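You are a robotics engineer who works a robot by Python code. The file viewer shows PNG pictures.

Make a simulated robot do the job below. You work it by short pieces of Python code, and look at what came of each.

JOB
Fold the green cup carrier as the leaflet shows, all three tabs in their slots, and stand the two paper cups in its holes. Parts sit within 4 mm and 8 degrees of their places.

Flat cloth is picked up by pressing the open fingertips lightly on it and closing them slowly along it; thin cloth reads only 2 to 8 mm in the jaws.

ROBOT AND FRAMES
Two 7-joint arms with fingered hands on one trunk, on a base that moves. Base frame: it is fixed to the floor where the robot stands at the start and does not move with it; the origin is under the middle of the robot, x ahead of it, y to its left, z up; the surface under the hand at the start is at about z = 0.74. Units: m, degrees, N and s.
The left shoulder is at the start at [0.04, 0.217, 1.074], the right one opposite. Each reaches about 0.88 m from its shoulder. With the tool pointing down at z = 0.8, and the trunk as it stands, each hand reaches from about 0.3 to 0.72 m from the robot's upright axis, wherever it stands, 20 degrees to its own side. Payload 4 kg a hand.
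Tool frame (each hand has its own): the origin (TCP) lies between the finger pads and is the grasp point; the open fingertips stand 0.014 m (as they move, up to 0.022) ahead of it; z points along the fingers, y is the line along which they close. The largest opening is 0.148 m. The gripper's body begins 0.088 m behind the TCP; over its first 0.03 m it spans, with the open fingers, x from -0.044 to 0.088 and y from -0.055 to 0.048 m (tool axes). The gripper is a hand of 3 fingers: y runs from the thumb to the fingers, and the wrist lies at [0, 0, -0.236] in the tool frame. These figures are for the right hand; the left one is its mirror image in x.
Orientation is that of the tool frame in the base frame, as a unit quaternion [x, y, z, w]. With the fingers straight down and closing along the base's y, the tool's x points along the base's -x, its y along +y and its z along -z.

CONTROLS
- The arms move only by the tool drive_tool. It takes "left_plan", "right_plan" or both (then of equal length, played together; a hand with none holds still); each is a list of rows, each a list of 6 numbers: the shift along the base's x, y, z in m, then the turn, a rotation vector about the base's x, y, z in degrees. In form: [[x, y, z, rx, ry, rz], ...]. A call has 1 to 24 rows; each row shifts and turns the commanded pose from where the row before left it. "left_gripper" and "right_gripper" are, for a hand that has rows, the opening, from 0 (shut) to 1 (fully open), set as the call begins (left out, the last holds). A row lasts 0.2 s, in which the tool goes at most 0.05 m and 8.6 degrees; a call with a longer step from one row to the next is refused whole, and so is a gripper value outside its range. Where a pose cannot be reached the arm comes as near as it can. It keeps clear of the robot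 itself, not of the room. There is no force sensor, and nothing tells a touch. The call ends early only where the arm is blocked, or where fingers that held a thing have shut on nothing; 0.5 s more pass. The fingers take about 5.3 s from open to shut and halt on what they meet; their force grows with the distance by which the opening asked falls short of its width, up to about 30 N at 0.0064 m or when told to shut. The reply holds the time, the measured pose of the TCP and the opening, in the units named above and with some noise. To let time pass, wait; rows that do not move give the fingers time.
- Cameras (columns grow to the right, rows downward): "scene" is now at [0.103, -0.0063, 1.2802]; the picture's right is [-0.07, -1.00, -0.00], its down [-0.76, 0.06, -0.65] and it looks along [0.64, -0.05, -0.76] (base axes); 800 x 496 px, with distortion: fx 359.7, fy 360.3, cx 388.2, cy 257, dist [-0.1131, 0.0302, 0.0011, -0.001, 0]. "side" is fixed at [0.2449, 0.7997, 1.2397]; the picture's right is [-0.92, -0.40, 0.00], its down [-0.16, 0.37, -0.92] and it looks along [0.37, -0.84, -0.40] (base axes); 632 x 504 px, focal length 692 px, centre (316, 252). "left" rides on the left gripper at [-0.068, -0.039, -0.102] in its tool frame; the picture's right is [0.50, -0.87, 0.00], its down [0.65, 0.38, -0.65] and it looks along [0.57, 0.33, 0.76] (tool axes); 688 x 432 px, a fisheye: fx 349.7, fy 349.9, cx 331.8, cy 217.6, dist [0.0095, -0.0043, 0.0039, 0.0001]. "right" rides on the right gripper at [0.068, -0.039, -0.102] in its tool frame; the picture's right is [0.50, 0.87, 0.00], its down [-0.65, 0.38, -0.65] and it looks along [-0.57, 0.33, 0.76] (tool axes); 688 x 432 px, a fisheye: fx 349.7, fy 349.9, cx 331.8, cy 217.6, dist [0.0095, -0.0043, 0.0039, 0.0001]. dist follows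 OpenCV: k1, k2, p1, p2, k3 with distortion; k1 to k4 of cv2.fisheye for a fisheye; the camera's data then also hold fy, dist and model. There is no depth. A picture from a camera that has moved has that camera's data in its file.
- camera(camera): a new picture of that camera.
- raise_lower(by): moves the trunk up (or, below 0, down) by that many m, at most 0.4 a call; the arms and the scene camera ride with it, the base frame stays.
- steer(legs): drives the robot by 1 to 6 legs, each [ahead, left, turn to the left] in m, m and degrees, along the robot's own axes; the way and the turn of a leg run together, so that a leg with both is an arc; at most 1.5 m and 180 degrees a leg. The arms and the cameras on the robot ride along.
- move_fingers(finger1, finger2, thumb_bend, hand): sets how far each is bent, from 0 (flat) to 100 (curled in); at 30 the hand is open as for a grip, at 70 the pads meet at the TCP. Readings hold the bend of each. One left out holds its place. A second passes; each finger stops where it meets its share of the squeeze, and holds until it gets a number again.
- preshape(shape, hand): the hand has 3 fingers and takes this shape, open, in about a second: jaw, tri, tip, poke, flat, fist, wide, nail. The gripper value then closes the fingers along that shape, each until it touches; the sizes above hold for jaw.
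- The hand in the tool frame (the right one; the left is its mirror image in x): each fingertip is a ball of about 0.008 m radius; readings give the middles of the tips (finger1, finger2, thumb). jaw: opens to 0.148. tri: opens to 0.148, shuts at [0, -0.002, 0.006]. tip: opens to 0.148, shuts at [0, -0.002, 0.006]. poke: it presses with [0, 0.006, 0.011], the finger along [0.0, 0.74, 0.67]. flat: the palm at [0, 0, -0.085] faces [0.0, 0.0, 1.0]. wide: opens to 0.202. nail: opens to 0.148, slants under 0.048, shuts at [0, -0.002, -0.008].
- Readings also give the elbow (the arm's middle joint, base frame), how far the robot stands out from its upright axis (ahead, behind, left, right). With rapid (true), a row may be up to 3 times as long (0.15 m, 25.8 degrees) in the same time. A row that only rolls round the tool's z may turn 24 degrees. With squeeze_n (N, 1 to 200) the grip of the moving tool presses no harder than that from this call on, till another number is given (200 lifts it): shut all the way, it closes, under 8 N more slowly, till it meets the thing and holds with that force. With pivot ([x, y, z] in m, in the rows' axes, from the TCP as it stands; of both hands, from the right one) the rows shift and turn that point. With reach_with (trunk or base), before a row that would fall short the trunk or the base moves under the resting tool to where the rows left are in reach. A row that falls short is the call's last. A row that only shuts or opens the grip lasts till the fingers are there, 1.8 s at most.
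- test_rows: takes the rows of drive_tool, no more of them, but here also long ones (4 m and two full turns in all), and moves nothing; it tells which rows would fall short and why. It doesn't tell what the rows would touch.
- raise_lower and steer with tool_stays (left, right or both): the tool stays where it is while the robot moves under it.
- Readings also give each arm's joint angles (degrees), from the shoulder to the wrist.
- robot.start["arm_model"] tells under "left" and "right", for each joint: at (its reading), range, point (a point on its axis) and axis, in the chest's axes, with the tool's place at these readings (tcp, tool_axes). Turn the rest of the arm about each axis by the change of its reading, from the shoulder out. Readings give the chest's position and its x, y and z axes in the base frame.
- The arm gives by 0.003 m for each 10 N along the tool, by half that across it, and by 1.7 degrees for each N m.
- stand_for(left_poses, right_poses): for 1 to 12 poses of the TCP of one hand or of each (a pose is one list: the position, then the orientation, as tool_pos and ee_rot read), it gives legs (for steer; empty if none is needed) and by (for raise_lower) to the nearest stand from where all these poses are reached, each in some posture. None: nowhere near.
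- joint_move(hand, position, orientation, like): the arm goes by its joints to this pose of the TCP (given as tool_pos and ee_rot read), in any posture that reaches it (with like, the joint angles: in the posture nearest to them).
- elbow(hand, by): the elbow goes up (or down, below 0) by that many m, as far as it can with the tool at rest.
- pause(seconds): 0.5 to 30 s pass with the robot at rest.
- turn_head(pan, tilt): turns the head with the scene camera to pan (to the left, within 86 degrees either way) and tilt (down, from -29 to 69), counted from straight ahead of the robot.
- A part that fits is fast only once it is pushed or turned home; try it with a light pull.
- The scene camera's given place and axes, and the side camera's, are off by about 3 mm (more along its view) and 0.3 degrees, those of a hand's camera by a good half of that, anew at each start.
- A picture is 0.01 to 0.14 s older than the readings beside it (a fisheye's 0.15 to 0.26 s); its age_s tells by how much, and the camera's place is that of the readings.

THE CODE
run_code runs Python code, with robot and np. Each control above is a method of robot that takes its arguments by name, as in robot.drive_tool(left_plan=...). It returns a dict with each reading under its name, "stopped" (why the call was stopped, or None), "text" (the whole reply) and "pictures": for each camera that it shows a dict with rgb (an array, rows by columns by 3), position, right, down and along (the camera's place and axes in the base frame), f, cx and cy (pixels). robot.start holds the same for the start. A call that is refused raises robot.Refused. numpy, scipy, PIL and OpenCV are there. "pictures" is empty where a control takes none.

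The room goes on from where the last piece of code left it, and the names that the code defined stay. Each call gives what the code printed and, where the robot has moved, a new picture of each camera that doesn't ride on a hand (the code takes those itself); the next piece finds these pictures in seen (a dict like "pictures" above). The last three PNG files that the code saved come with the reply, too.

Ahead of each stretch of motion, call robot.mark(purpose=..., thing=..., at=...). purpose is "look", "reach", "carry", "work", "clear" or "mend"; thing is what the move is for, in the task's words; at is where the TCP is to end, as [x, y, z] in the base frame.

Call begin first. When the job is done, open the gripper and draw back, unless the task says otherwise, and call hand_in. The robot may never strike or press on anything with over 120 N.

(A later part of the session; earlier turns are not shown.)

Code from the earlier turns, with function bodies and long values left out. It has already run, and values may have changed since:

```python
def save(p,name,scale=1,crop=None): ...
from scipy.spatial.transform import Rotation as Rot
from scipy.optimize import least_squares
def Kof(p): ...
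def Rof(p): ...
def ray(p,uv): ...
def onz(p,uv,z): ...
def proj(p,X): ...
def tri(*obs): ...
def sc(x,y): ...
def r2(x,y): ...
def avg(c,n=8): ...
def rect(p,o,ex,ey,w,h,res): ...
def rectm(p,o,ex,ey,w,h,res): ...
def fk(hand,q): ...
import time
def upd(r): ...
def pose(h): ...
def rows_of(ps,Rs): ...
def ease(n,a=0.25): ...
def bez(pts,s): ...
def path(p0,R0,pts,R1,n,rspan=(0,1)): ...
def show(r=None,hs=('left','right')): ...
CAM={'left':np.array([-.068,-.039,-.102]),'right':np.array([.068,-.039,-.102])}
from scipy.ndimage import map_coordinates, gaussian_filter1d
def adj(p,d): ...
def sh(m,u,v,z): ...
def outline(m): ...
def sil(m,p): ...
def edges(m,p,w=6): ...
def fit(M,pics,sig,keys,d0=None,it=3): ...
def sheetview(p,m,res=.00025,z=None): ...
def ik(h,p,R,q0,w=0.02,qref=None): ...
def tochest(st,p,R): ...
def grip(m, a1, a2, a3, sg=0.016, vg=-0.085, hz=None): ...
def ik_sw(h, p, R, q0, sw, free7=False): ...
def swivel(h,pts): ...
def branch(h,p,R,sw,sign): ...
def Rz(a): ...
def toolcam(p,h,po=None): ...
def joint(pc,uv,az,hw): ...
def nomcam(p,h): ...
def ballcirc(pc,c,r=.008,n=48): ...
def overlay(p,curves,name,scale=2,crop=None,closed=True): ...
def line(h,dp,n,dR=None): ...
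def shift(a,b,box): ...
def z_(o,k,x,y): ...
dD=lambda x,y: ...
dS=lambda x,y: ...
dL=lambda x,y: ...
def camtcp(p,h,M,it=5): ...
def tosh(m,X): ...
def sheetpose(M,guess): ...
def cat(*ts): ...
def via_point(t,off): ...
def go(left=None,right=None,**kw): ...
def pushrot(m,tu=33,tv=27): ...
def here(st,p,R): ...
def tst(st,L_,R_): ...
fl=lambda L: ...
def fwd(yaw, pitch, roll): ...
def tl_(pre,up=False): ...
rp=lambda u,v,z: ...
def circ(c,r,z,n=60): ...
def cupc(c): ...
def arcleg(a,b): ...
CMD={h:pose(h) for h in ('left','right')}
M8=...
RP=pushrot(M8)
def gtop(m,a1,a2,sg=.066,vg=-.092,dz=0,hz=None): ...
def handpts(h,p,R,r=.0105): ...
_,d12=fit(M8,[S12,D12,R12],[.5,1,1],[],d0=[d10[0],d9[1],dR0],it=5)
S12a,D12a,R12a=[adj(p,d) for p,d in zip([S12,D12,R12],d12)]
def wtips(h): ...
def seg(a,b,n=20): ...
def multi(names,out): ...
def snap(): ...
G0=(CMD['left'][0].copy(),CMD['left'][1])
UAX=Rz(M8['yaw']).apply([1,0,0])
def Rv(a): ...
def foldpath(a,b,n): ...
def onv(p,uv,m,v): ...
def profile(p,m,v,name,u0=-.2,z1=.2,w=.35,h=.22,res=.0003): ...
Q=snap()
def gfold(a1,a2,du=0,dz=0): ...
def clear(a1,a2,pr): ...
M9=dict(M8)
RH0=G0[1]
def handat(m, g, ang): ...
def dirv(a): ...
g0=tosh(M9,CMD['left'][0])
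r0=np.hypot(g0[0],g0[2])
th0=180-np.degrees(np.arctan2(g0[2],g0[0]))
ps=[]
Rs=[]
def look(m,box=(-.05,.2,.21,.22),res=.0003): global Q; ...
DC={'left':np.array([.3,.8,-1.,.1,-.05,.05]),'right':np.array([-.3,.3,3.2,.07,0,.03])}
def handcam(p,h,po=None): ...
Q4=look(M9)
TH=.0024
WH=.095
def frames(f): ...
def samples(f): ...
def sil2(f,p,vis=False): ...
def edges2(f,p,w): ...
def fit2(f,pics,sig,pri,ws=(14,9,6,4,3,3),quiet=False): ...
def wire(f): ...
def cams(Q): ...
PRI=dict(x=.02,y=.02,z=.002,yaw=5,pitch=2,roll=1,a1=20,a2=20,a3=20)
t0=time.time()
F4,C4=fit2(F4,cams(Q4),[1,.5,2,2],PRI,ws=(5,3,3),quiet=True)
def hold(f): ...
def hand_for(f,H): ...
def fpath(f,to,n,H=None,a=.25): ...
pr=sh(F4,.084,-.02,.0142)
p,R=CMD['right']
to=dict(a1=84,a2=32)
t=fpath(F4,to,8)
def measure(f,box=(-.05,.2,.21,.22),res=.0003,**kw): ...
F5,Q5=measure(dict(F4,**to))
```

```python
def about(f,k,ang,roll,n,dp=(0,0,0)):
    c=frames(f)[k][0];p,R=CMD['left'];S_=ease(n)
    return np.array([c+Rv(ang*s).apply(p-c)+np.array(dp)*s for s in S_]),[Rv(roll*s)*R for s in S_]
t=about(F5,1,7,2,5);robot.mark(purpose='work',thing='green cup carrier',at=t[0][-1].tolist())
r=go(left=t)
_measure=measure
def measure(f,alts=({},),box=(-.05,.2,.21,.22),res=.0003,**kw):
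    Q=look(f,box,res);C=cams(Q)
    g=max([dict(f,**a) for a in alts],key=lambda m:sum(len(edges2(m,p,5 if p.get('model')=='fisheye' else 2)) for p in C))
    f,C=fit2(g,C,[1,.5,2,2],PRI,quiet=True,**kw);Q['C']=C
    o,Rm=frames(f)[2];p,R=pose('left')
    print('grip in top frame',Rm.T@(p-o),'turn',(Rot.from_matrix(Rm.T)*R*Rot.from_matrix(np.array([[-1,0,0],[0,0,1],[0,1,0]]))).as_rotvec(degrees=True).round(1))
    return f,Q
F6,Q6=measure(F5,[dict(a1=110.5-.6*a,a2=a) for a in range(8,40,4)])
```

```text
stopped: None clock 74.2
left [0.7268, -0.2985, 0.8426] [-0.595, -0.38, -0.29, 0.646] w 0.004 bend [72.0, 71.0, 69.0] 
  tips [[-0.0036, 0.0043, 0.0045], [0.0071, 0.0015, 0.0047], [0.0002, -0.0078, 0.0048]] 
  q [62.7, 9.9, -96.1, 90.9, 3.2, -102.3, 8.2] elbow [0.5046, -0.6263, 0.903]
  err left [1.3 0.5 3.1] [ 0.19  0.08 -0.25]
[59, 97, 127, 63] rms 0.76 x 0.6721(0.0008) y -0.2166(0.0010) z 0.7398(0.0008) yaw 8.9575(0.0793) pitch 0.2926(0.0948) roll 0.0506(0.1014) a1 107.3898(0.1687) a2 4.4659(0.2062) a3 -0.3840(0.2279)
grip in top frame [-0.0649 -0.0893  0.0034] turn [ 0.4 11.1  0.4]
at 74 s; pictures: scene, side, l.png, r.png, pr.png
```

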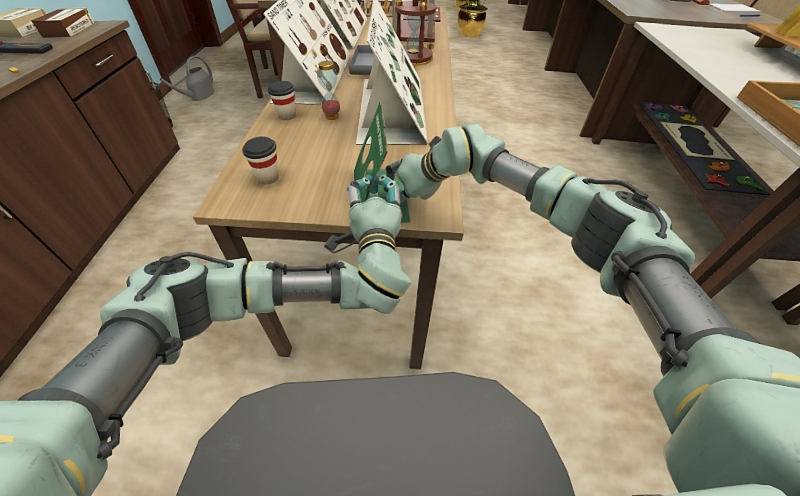

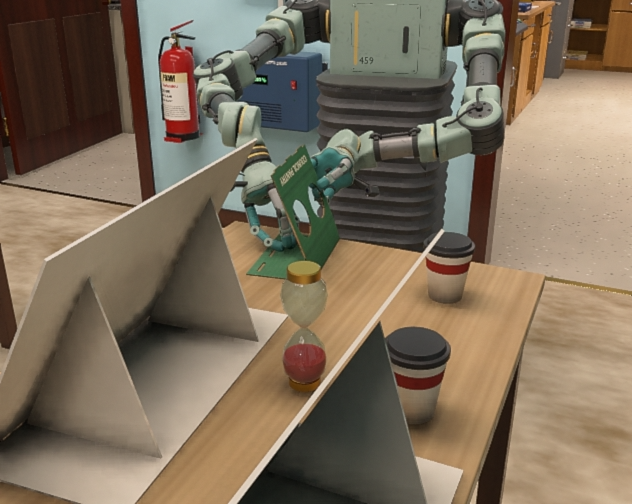

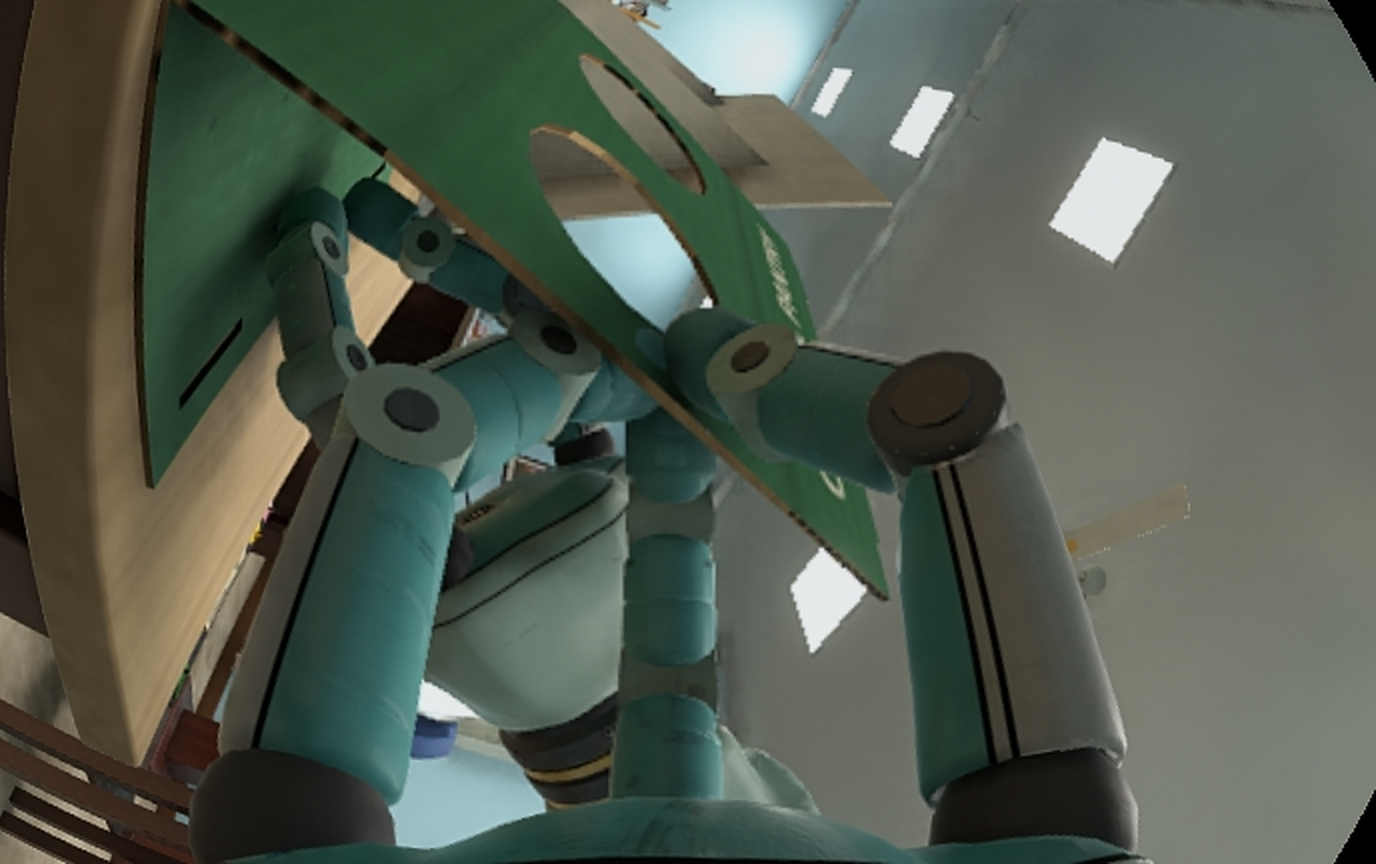

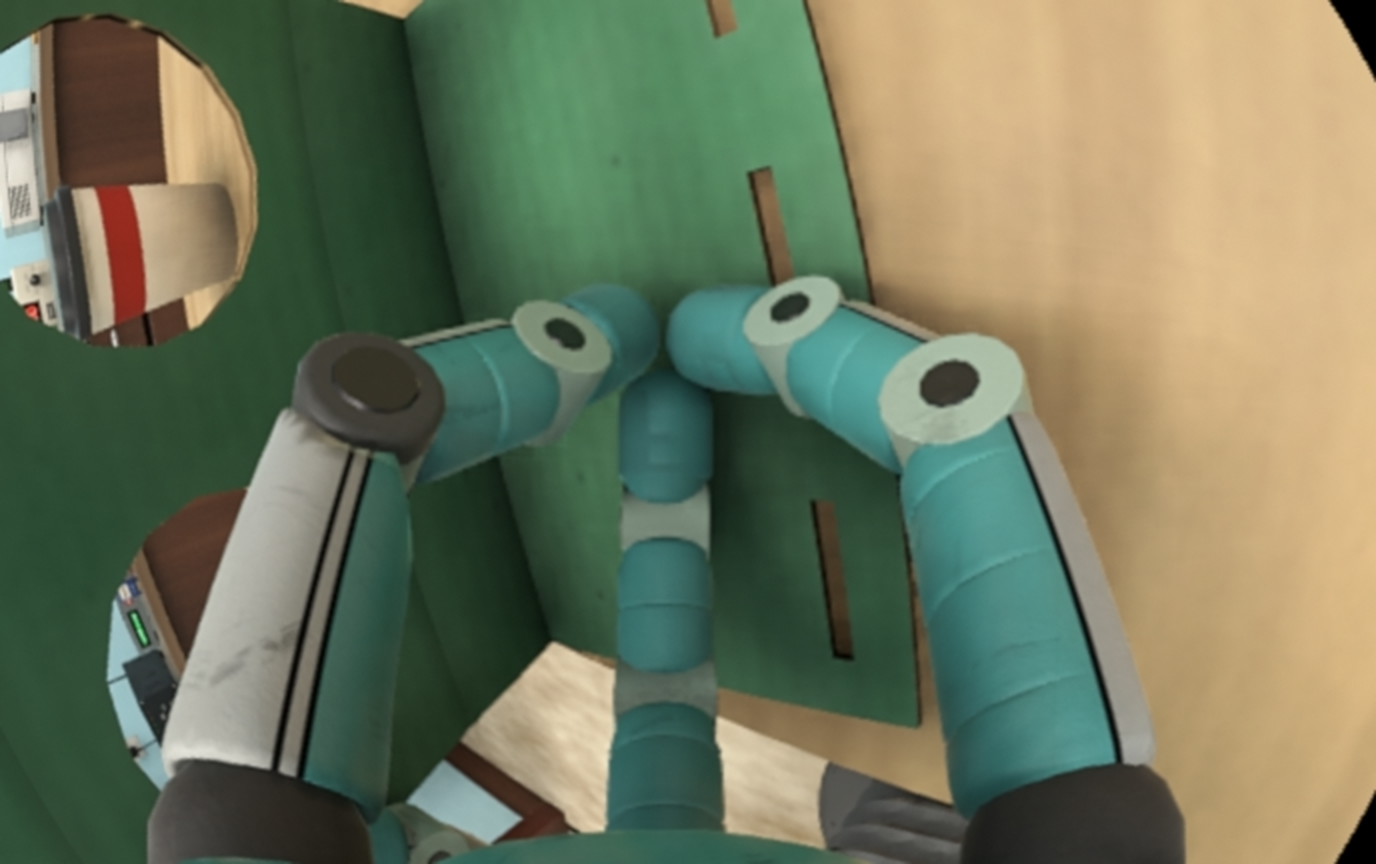

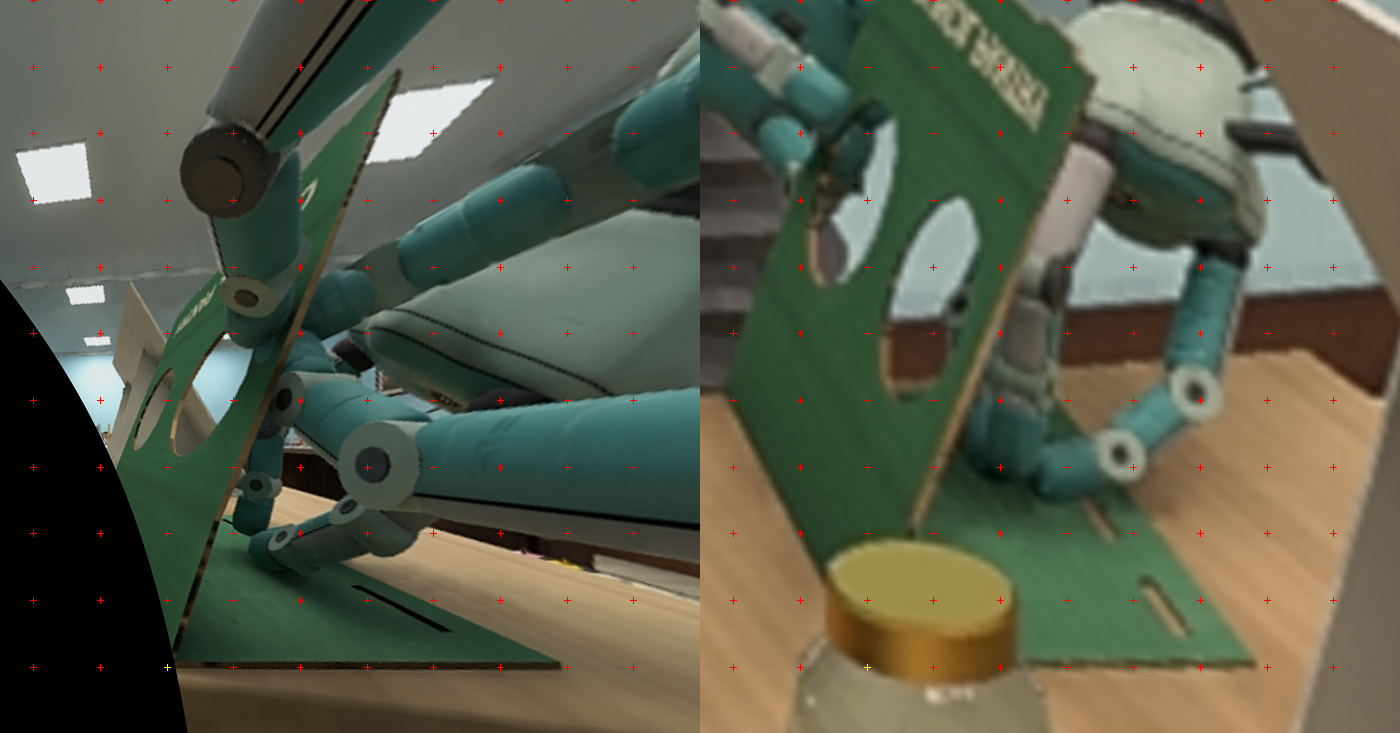

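```python
RP2=pushrot(F6,52,25)
hp=tosh(F6,handpts('right',sh(F6,0,0,0),RP2));print(hp[[0,4,9,14,15,19,24,29,30,34,39,44]],Rz(-F6['yaw']).apply(RP2.apply(CAM['right'])))
def pad(t,a,b): return np.vstack([t[0][:1]]*a+[t[0]]+[t[0][-1:]]*b),[t[1][0]]*a+list(t[1])+[t[1][-1]]*b
tl=pad(about(F6,1,-13,-10,6),0,5)
p,R=CMD['right'];pe=sh(F6,.027,-.02,.043)
trr=pad(path(p,R,[p+[0,0,.028],pe],RP2,8,(.15,1)),3,0)
robot.mark(purpose='work',thing='green cup carrier',at=sh(F6,.006,-.02,.043).tolist())
r=go(tl,trr)
F7,Q7=measure(F6,[dict(a1=93+b,pitch=-b,a2=6) for b in range(0,20,3)])
```

```text
[[ 0.0031  0.0071 -0.0093]
 [ 0.0246  0.0066 -0.0087]
 [ 0.0592  0.0019 -0.0026]
 [ 0.0887 -0.0212  0.028 ]
 [-0.008  -0.007  -0.0058]
 [-0.0016 -0.0269 -0.0004]
 [ 0.0133 -0.0565  0.0119]
 [ 0.0499 -0.0707  0.0403]
 [-0.008   0.0075  0.0051]
 [-0.0016  0.0076  0.0258]
 [ 0.0133  0.0038  0.0576]
 [ 0.0499 -0.0196  0.079 ]] [0.1004 0.0279 0.0754]
stopped: None clock 77.1
left [0.7027, -0.3032, 0.8485] [-0.558, -0.431, -0.346, 0.619] w 0.0041 bend [72.0, 71.0, 69.0] 
  tips [[-0.0036, 0.0043, 0.0045], [0.0071, 0.0015, 0.0047], [0.0002, -0.0078, 0.0048]] 
  q [60.9, 13.9, -92.6, 94.8, 0.4, -100.2, 14.6] elbow [0.4801, -0.637, 0.8953]
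right [0.699, -0.23, 0.7819] [0.783, 0.408, -0.306, -0.357] w 0.0039 bend [68.0, 69.0, 69.0] 
  tips [[0.0091, 0.0056, 0.0056], [-0.0077, 0.0048, 0.0064], [0.0001, -0.0098, 0.0064]] 
  q [66.1, 16.8, -66.8, 53.0, -94.2, 47.7, -44.2] elbow [1.0413, -0.5368, 0.9405]
  err left [ 0.2 -0.7  2.4] [ 0.38 -0.04 -0.16]
  err right [-2.9  2.2 -0.9] [ 0.18 -0.08 -0.09]
[21, 116, 137, 55] rms 0.73 x 0.6720(0.0008) y -0.2172(0.0010) z 0.7393(0.0008) yaw 8.8626(0.0784) pitch 0.0101(0.0940) roll 0.1434(0.1079) a1 94.8241(0.1889) a2 5.2027(0.2145) a3 -0.1531(0.2236)
grip in top frame [-0.0647 -0.0894  0.002 ] turn [ 0.3 13.1  0.3]
at 77 s; pictures: scene, side, l.png, r.png, pr.png
```

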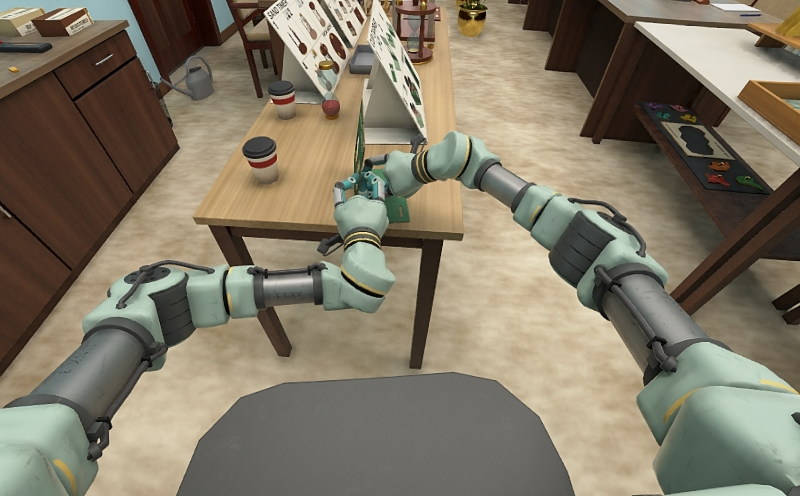

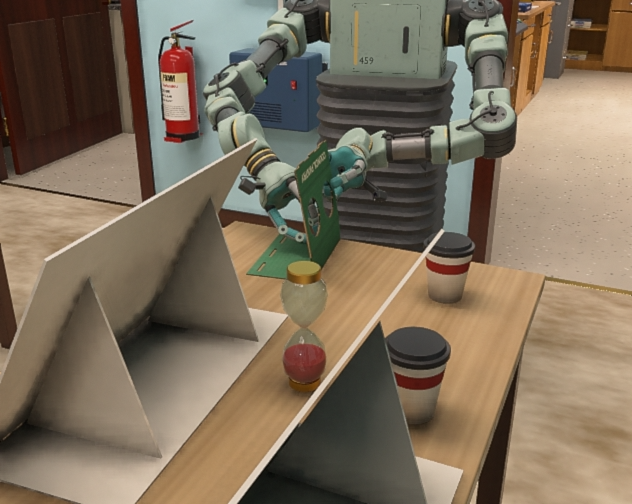

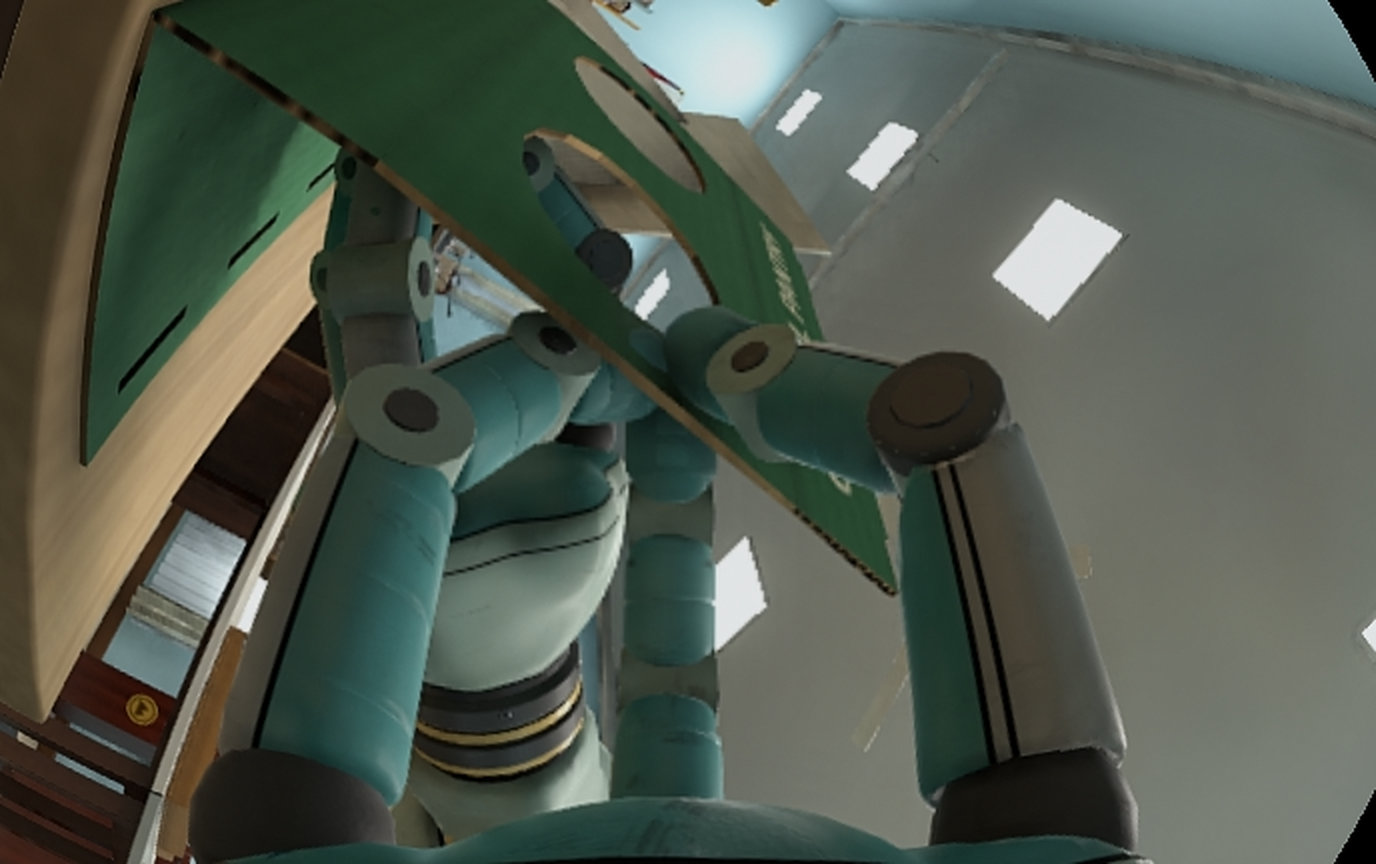

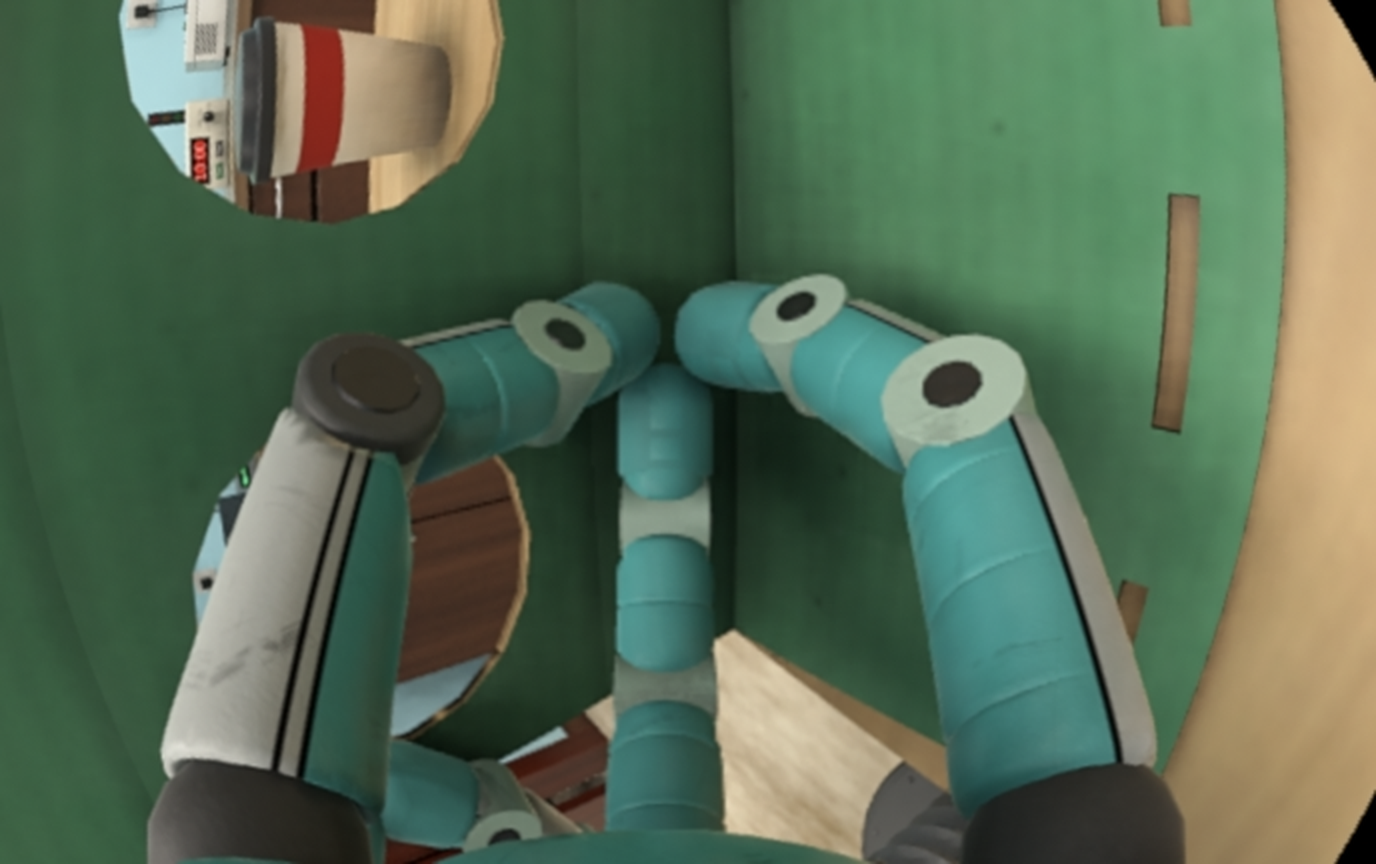

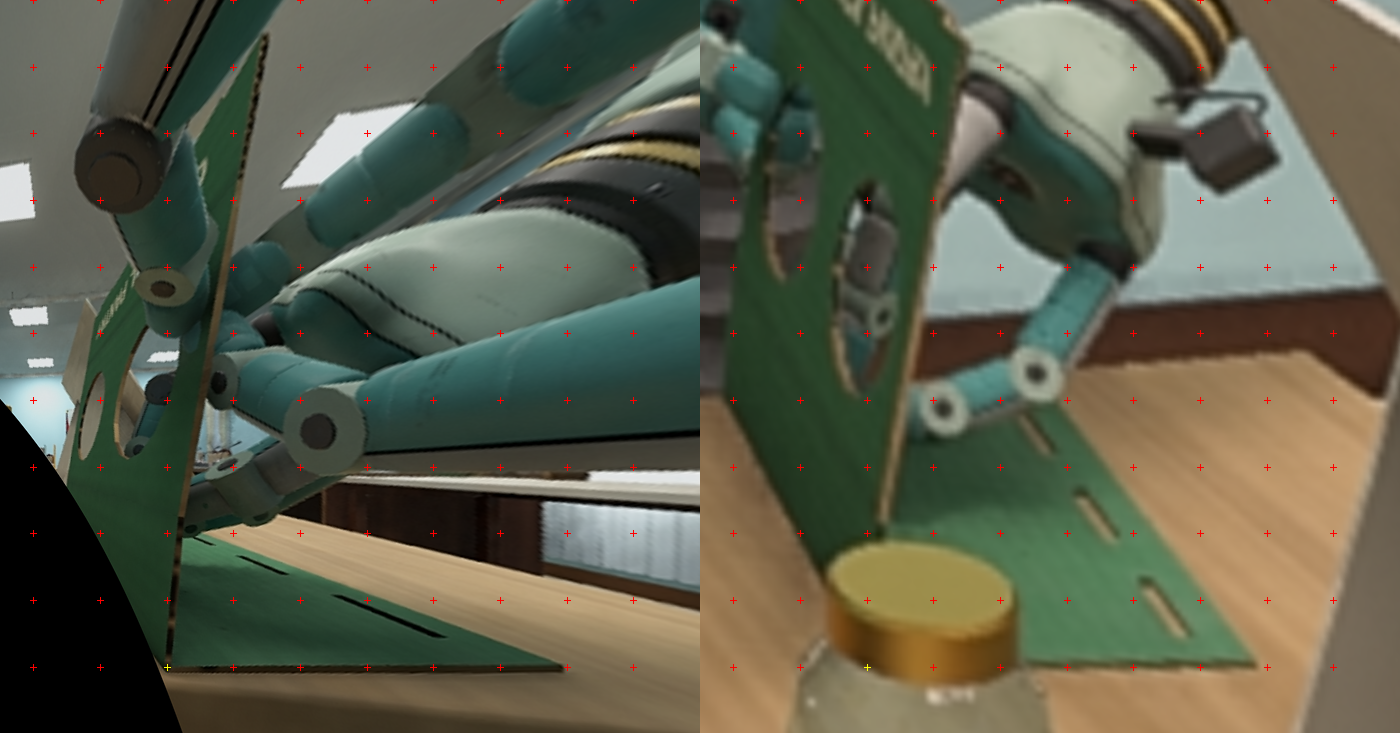

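```python
r=go(right=line('right',-.016*UAX,5))
print((pose('left')[0]-CMD['left'][0])*1e3)
F8,Q8=measure(F7,[dict(a1=98-.6*a+b,a2=a,pitch=-b) for a in range(6,40,4) for b in (0,5,10)]+[dict(x=F7['x']-.02,y=F7['y']-.003,a1=105)])
```

```text
stopped: None clock 78.7
right [0.6851, -0.2321, 0.7841] [0.783, 0.408, -0.306, -0.357] w 0.0058 bend [68.0, 69.0, 68.0] 
  tips [[0.0091, 0.0056, 0.0056], [-0.0077, 0.0048, 0.0064], [-0.0004, -0.0099, 0.0048]] 
  q [66.5, 15.1, -67.4, 52.4, -95.1, 46.8, -42.4] elbow [1.0306, -0.5365, 0.9393]
  err right [-1.   2.5  1.3] [ 0.18 -0.08 -0.09]
[-0.1214 -0.3832  1.6997]
[41, 95, 112, 64] rms 0.80 x 0.6608(0.0008) y -0.2198(0.0011) z 0.7395(0.0008) yaw 14.5682(0.0865) pitch 0.0142(0.0954) roll 0.3225(0.1051) a1 93.9143(0.1955) a2 8.8248(0.2223) a3 -0.4152(0.2358)
grip in top frame [-0.0647 -0.0903  0.0021] turn [ 5.6 10.5  1.8]
at 79 s; pictures: scene, side, l.png, r.png, pr.png
```

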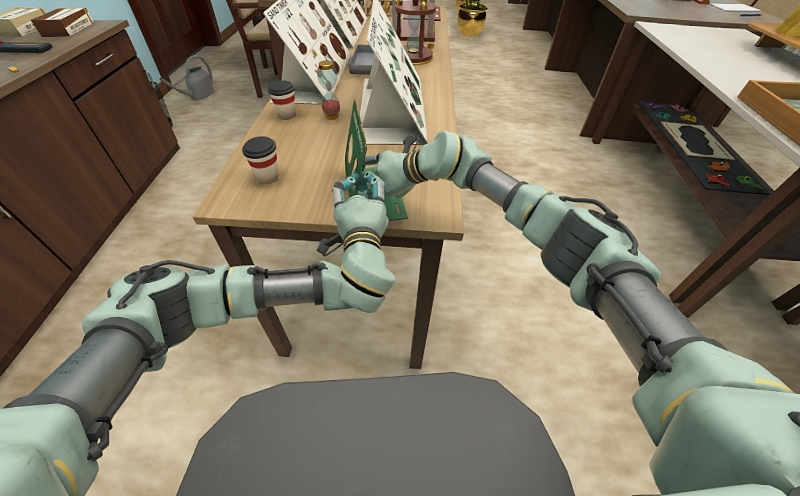

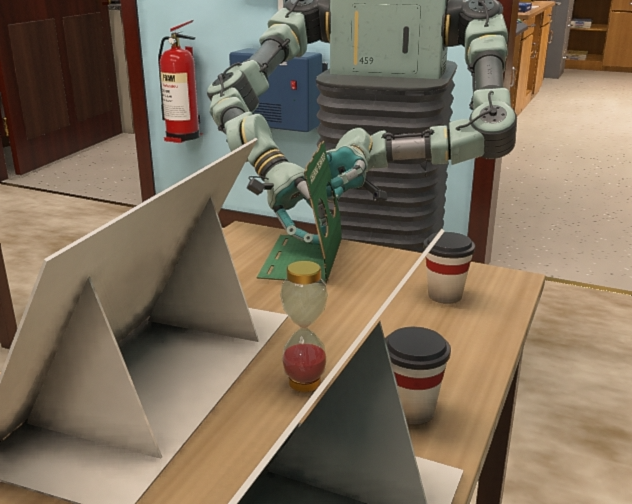

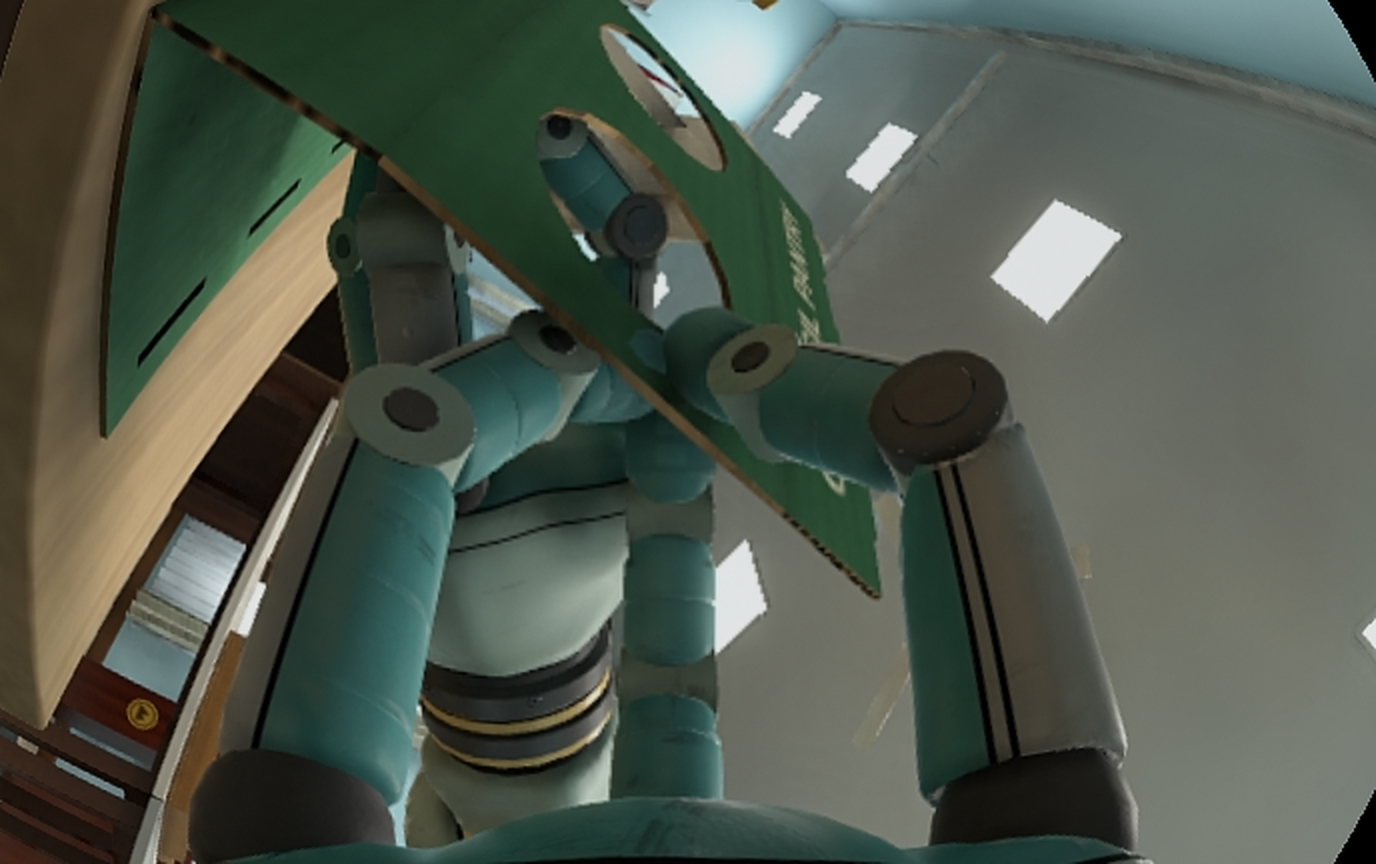

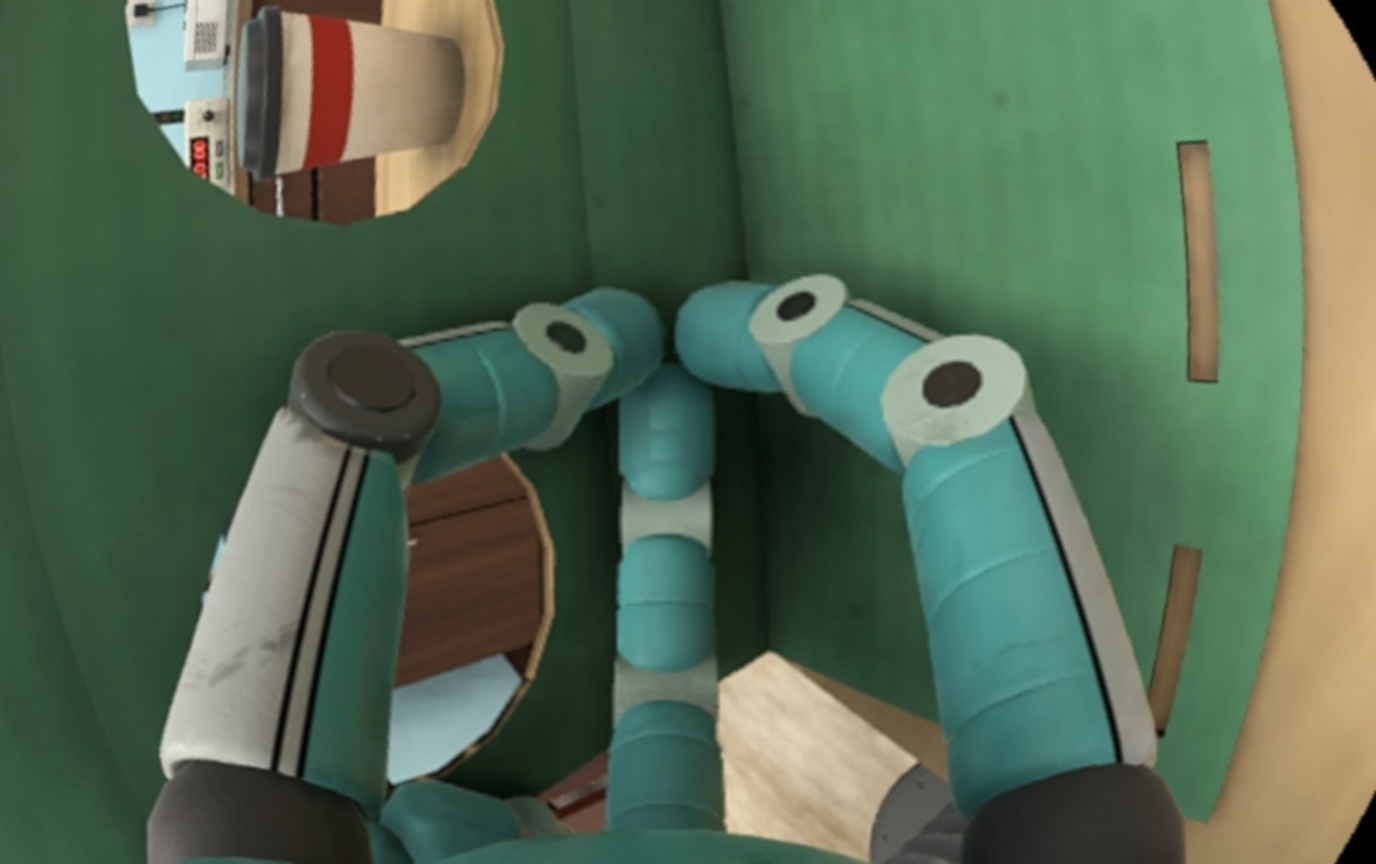

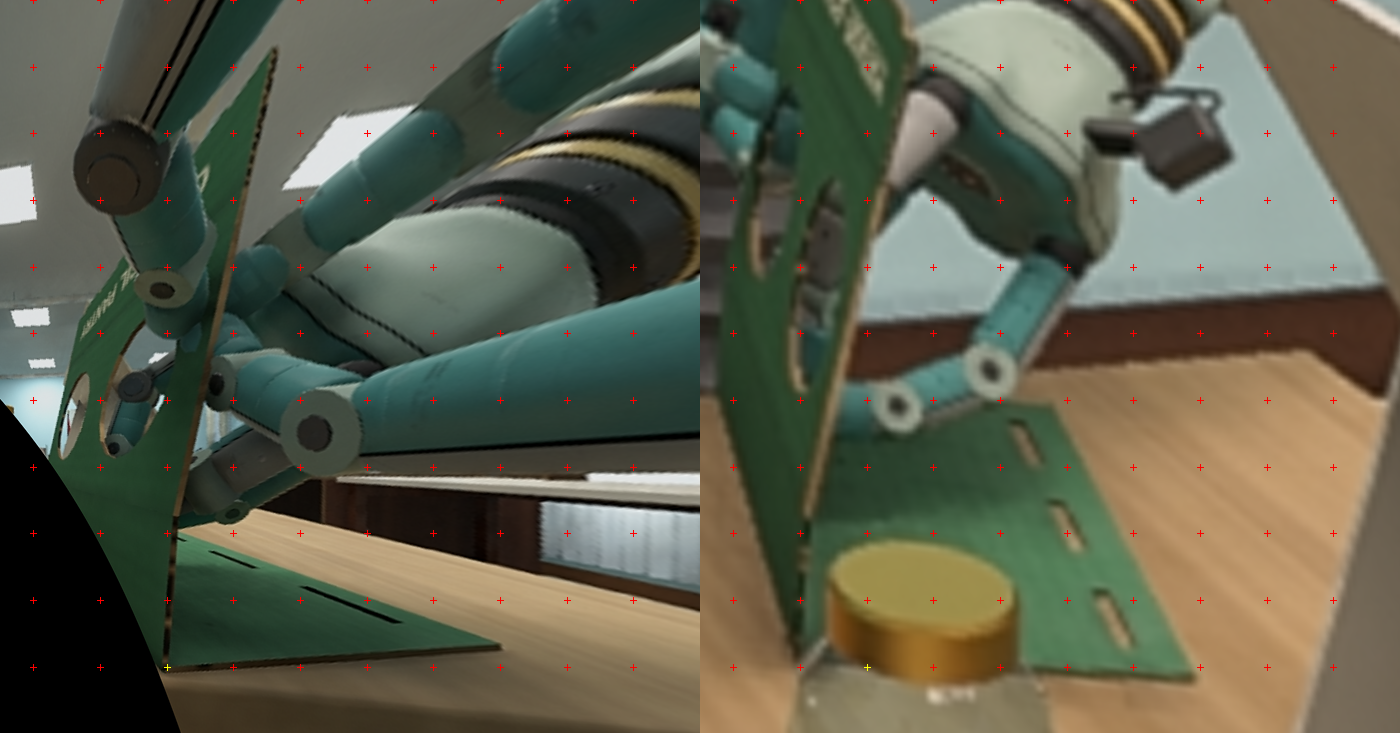

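```python
t=line('left',-.001*UAX+[0,0,-.006],4,Rv(6))
robot.mark(purpose='work',thing='green cup carrier',at=t[0][-1].tolist())
r=go(left=t)
def yawed(f,dy,**kw):
    c=sh(f,0,-.09,0);g=dict(f,yaw=f['yaw']+dy,**kw);c2=sh(g,0,-.09,0);g['x']+=c[0]-c2[0];g['y']+=c[1]-c2[1];return g
F9,Q9=measure(F8,[yawed(F8,dy,a1=99-.6*a,a2=a) for a in range(8,56,4) for dy in (0,-3,-6)])
```

```text
stopped: None clock 80.2
left [0.7016, -0.3022, 0.8463] [-0.578, -0.402, -0.312, 0.638] w 0.0051 bend [72.0, 71.0, 69.0] 
  tips [[-0.0036, 0.0043, 0.0045], [0.0071, 0.0015, 0.0047], [0.0002, -0.0078, 0.0048]] 
  q [61.6, 13.6, -94.1, 94.0, 1.1, -101.1, 10.5] elbow [0.4769, -0.635, 0.8978]
  err left [0.1 0.5 6.2] [ 0.54 -0.01  0.12]
[56, 105, 127, 62] rms 0.75 x 0.6599(0.0008) y -0.2200(0.0010) z 0.7395(0.0008) yaw 13.9282(0.0754) pitch 0.0238(0.0955) roll 0.1462(0.1014) a1 91.7596(0.2022) a2 14.2790(0.2222) a3 -0.5100(0.2268)
grip in top frame [-0.0639 -0.0895  0.0017] turn [ 4.6 13.   2.3]
at 80 s; pictures: scene, side, l.png, r.png, pr.png
```

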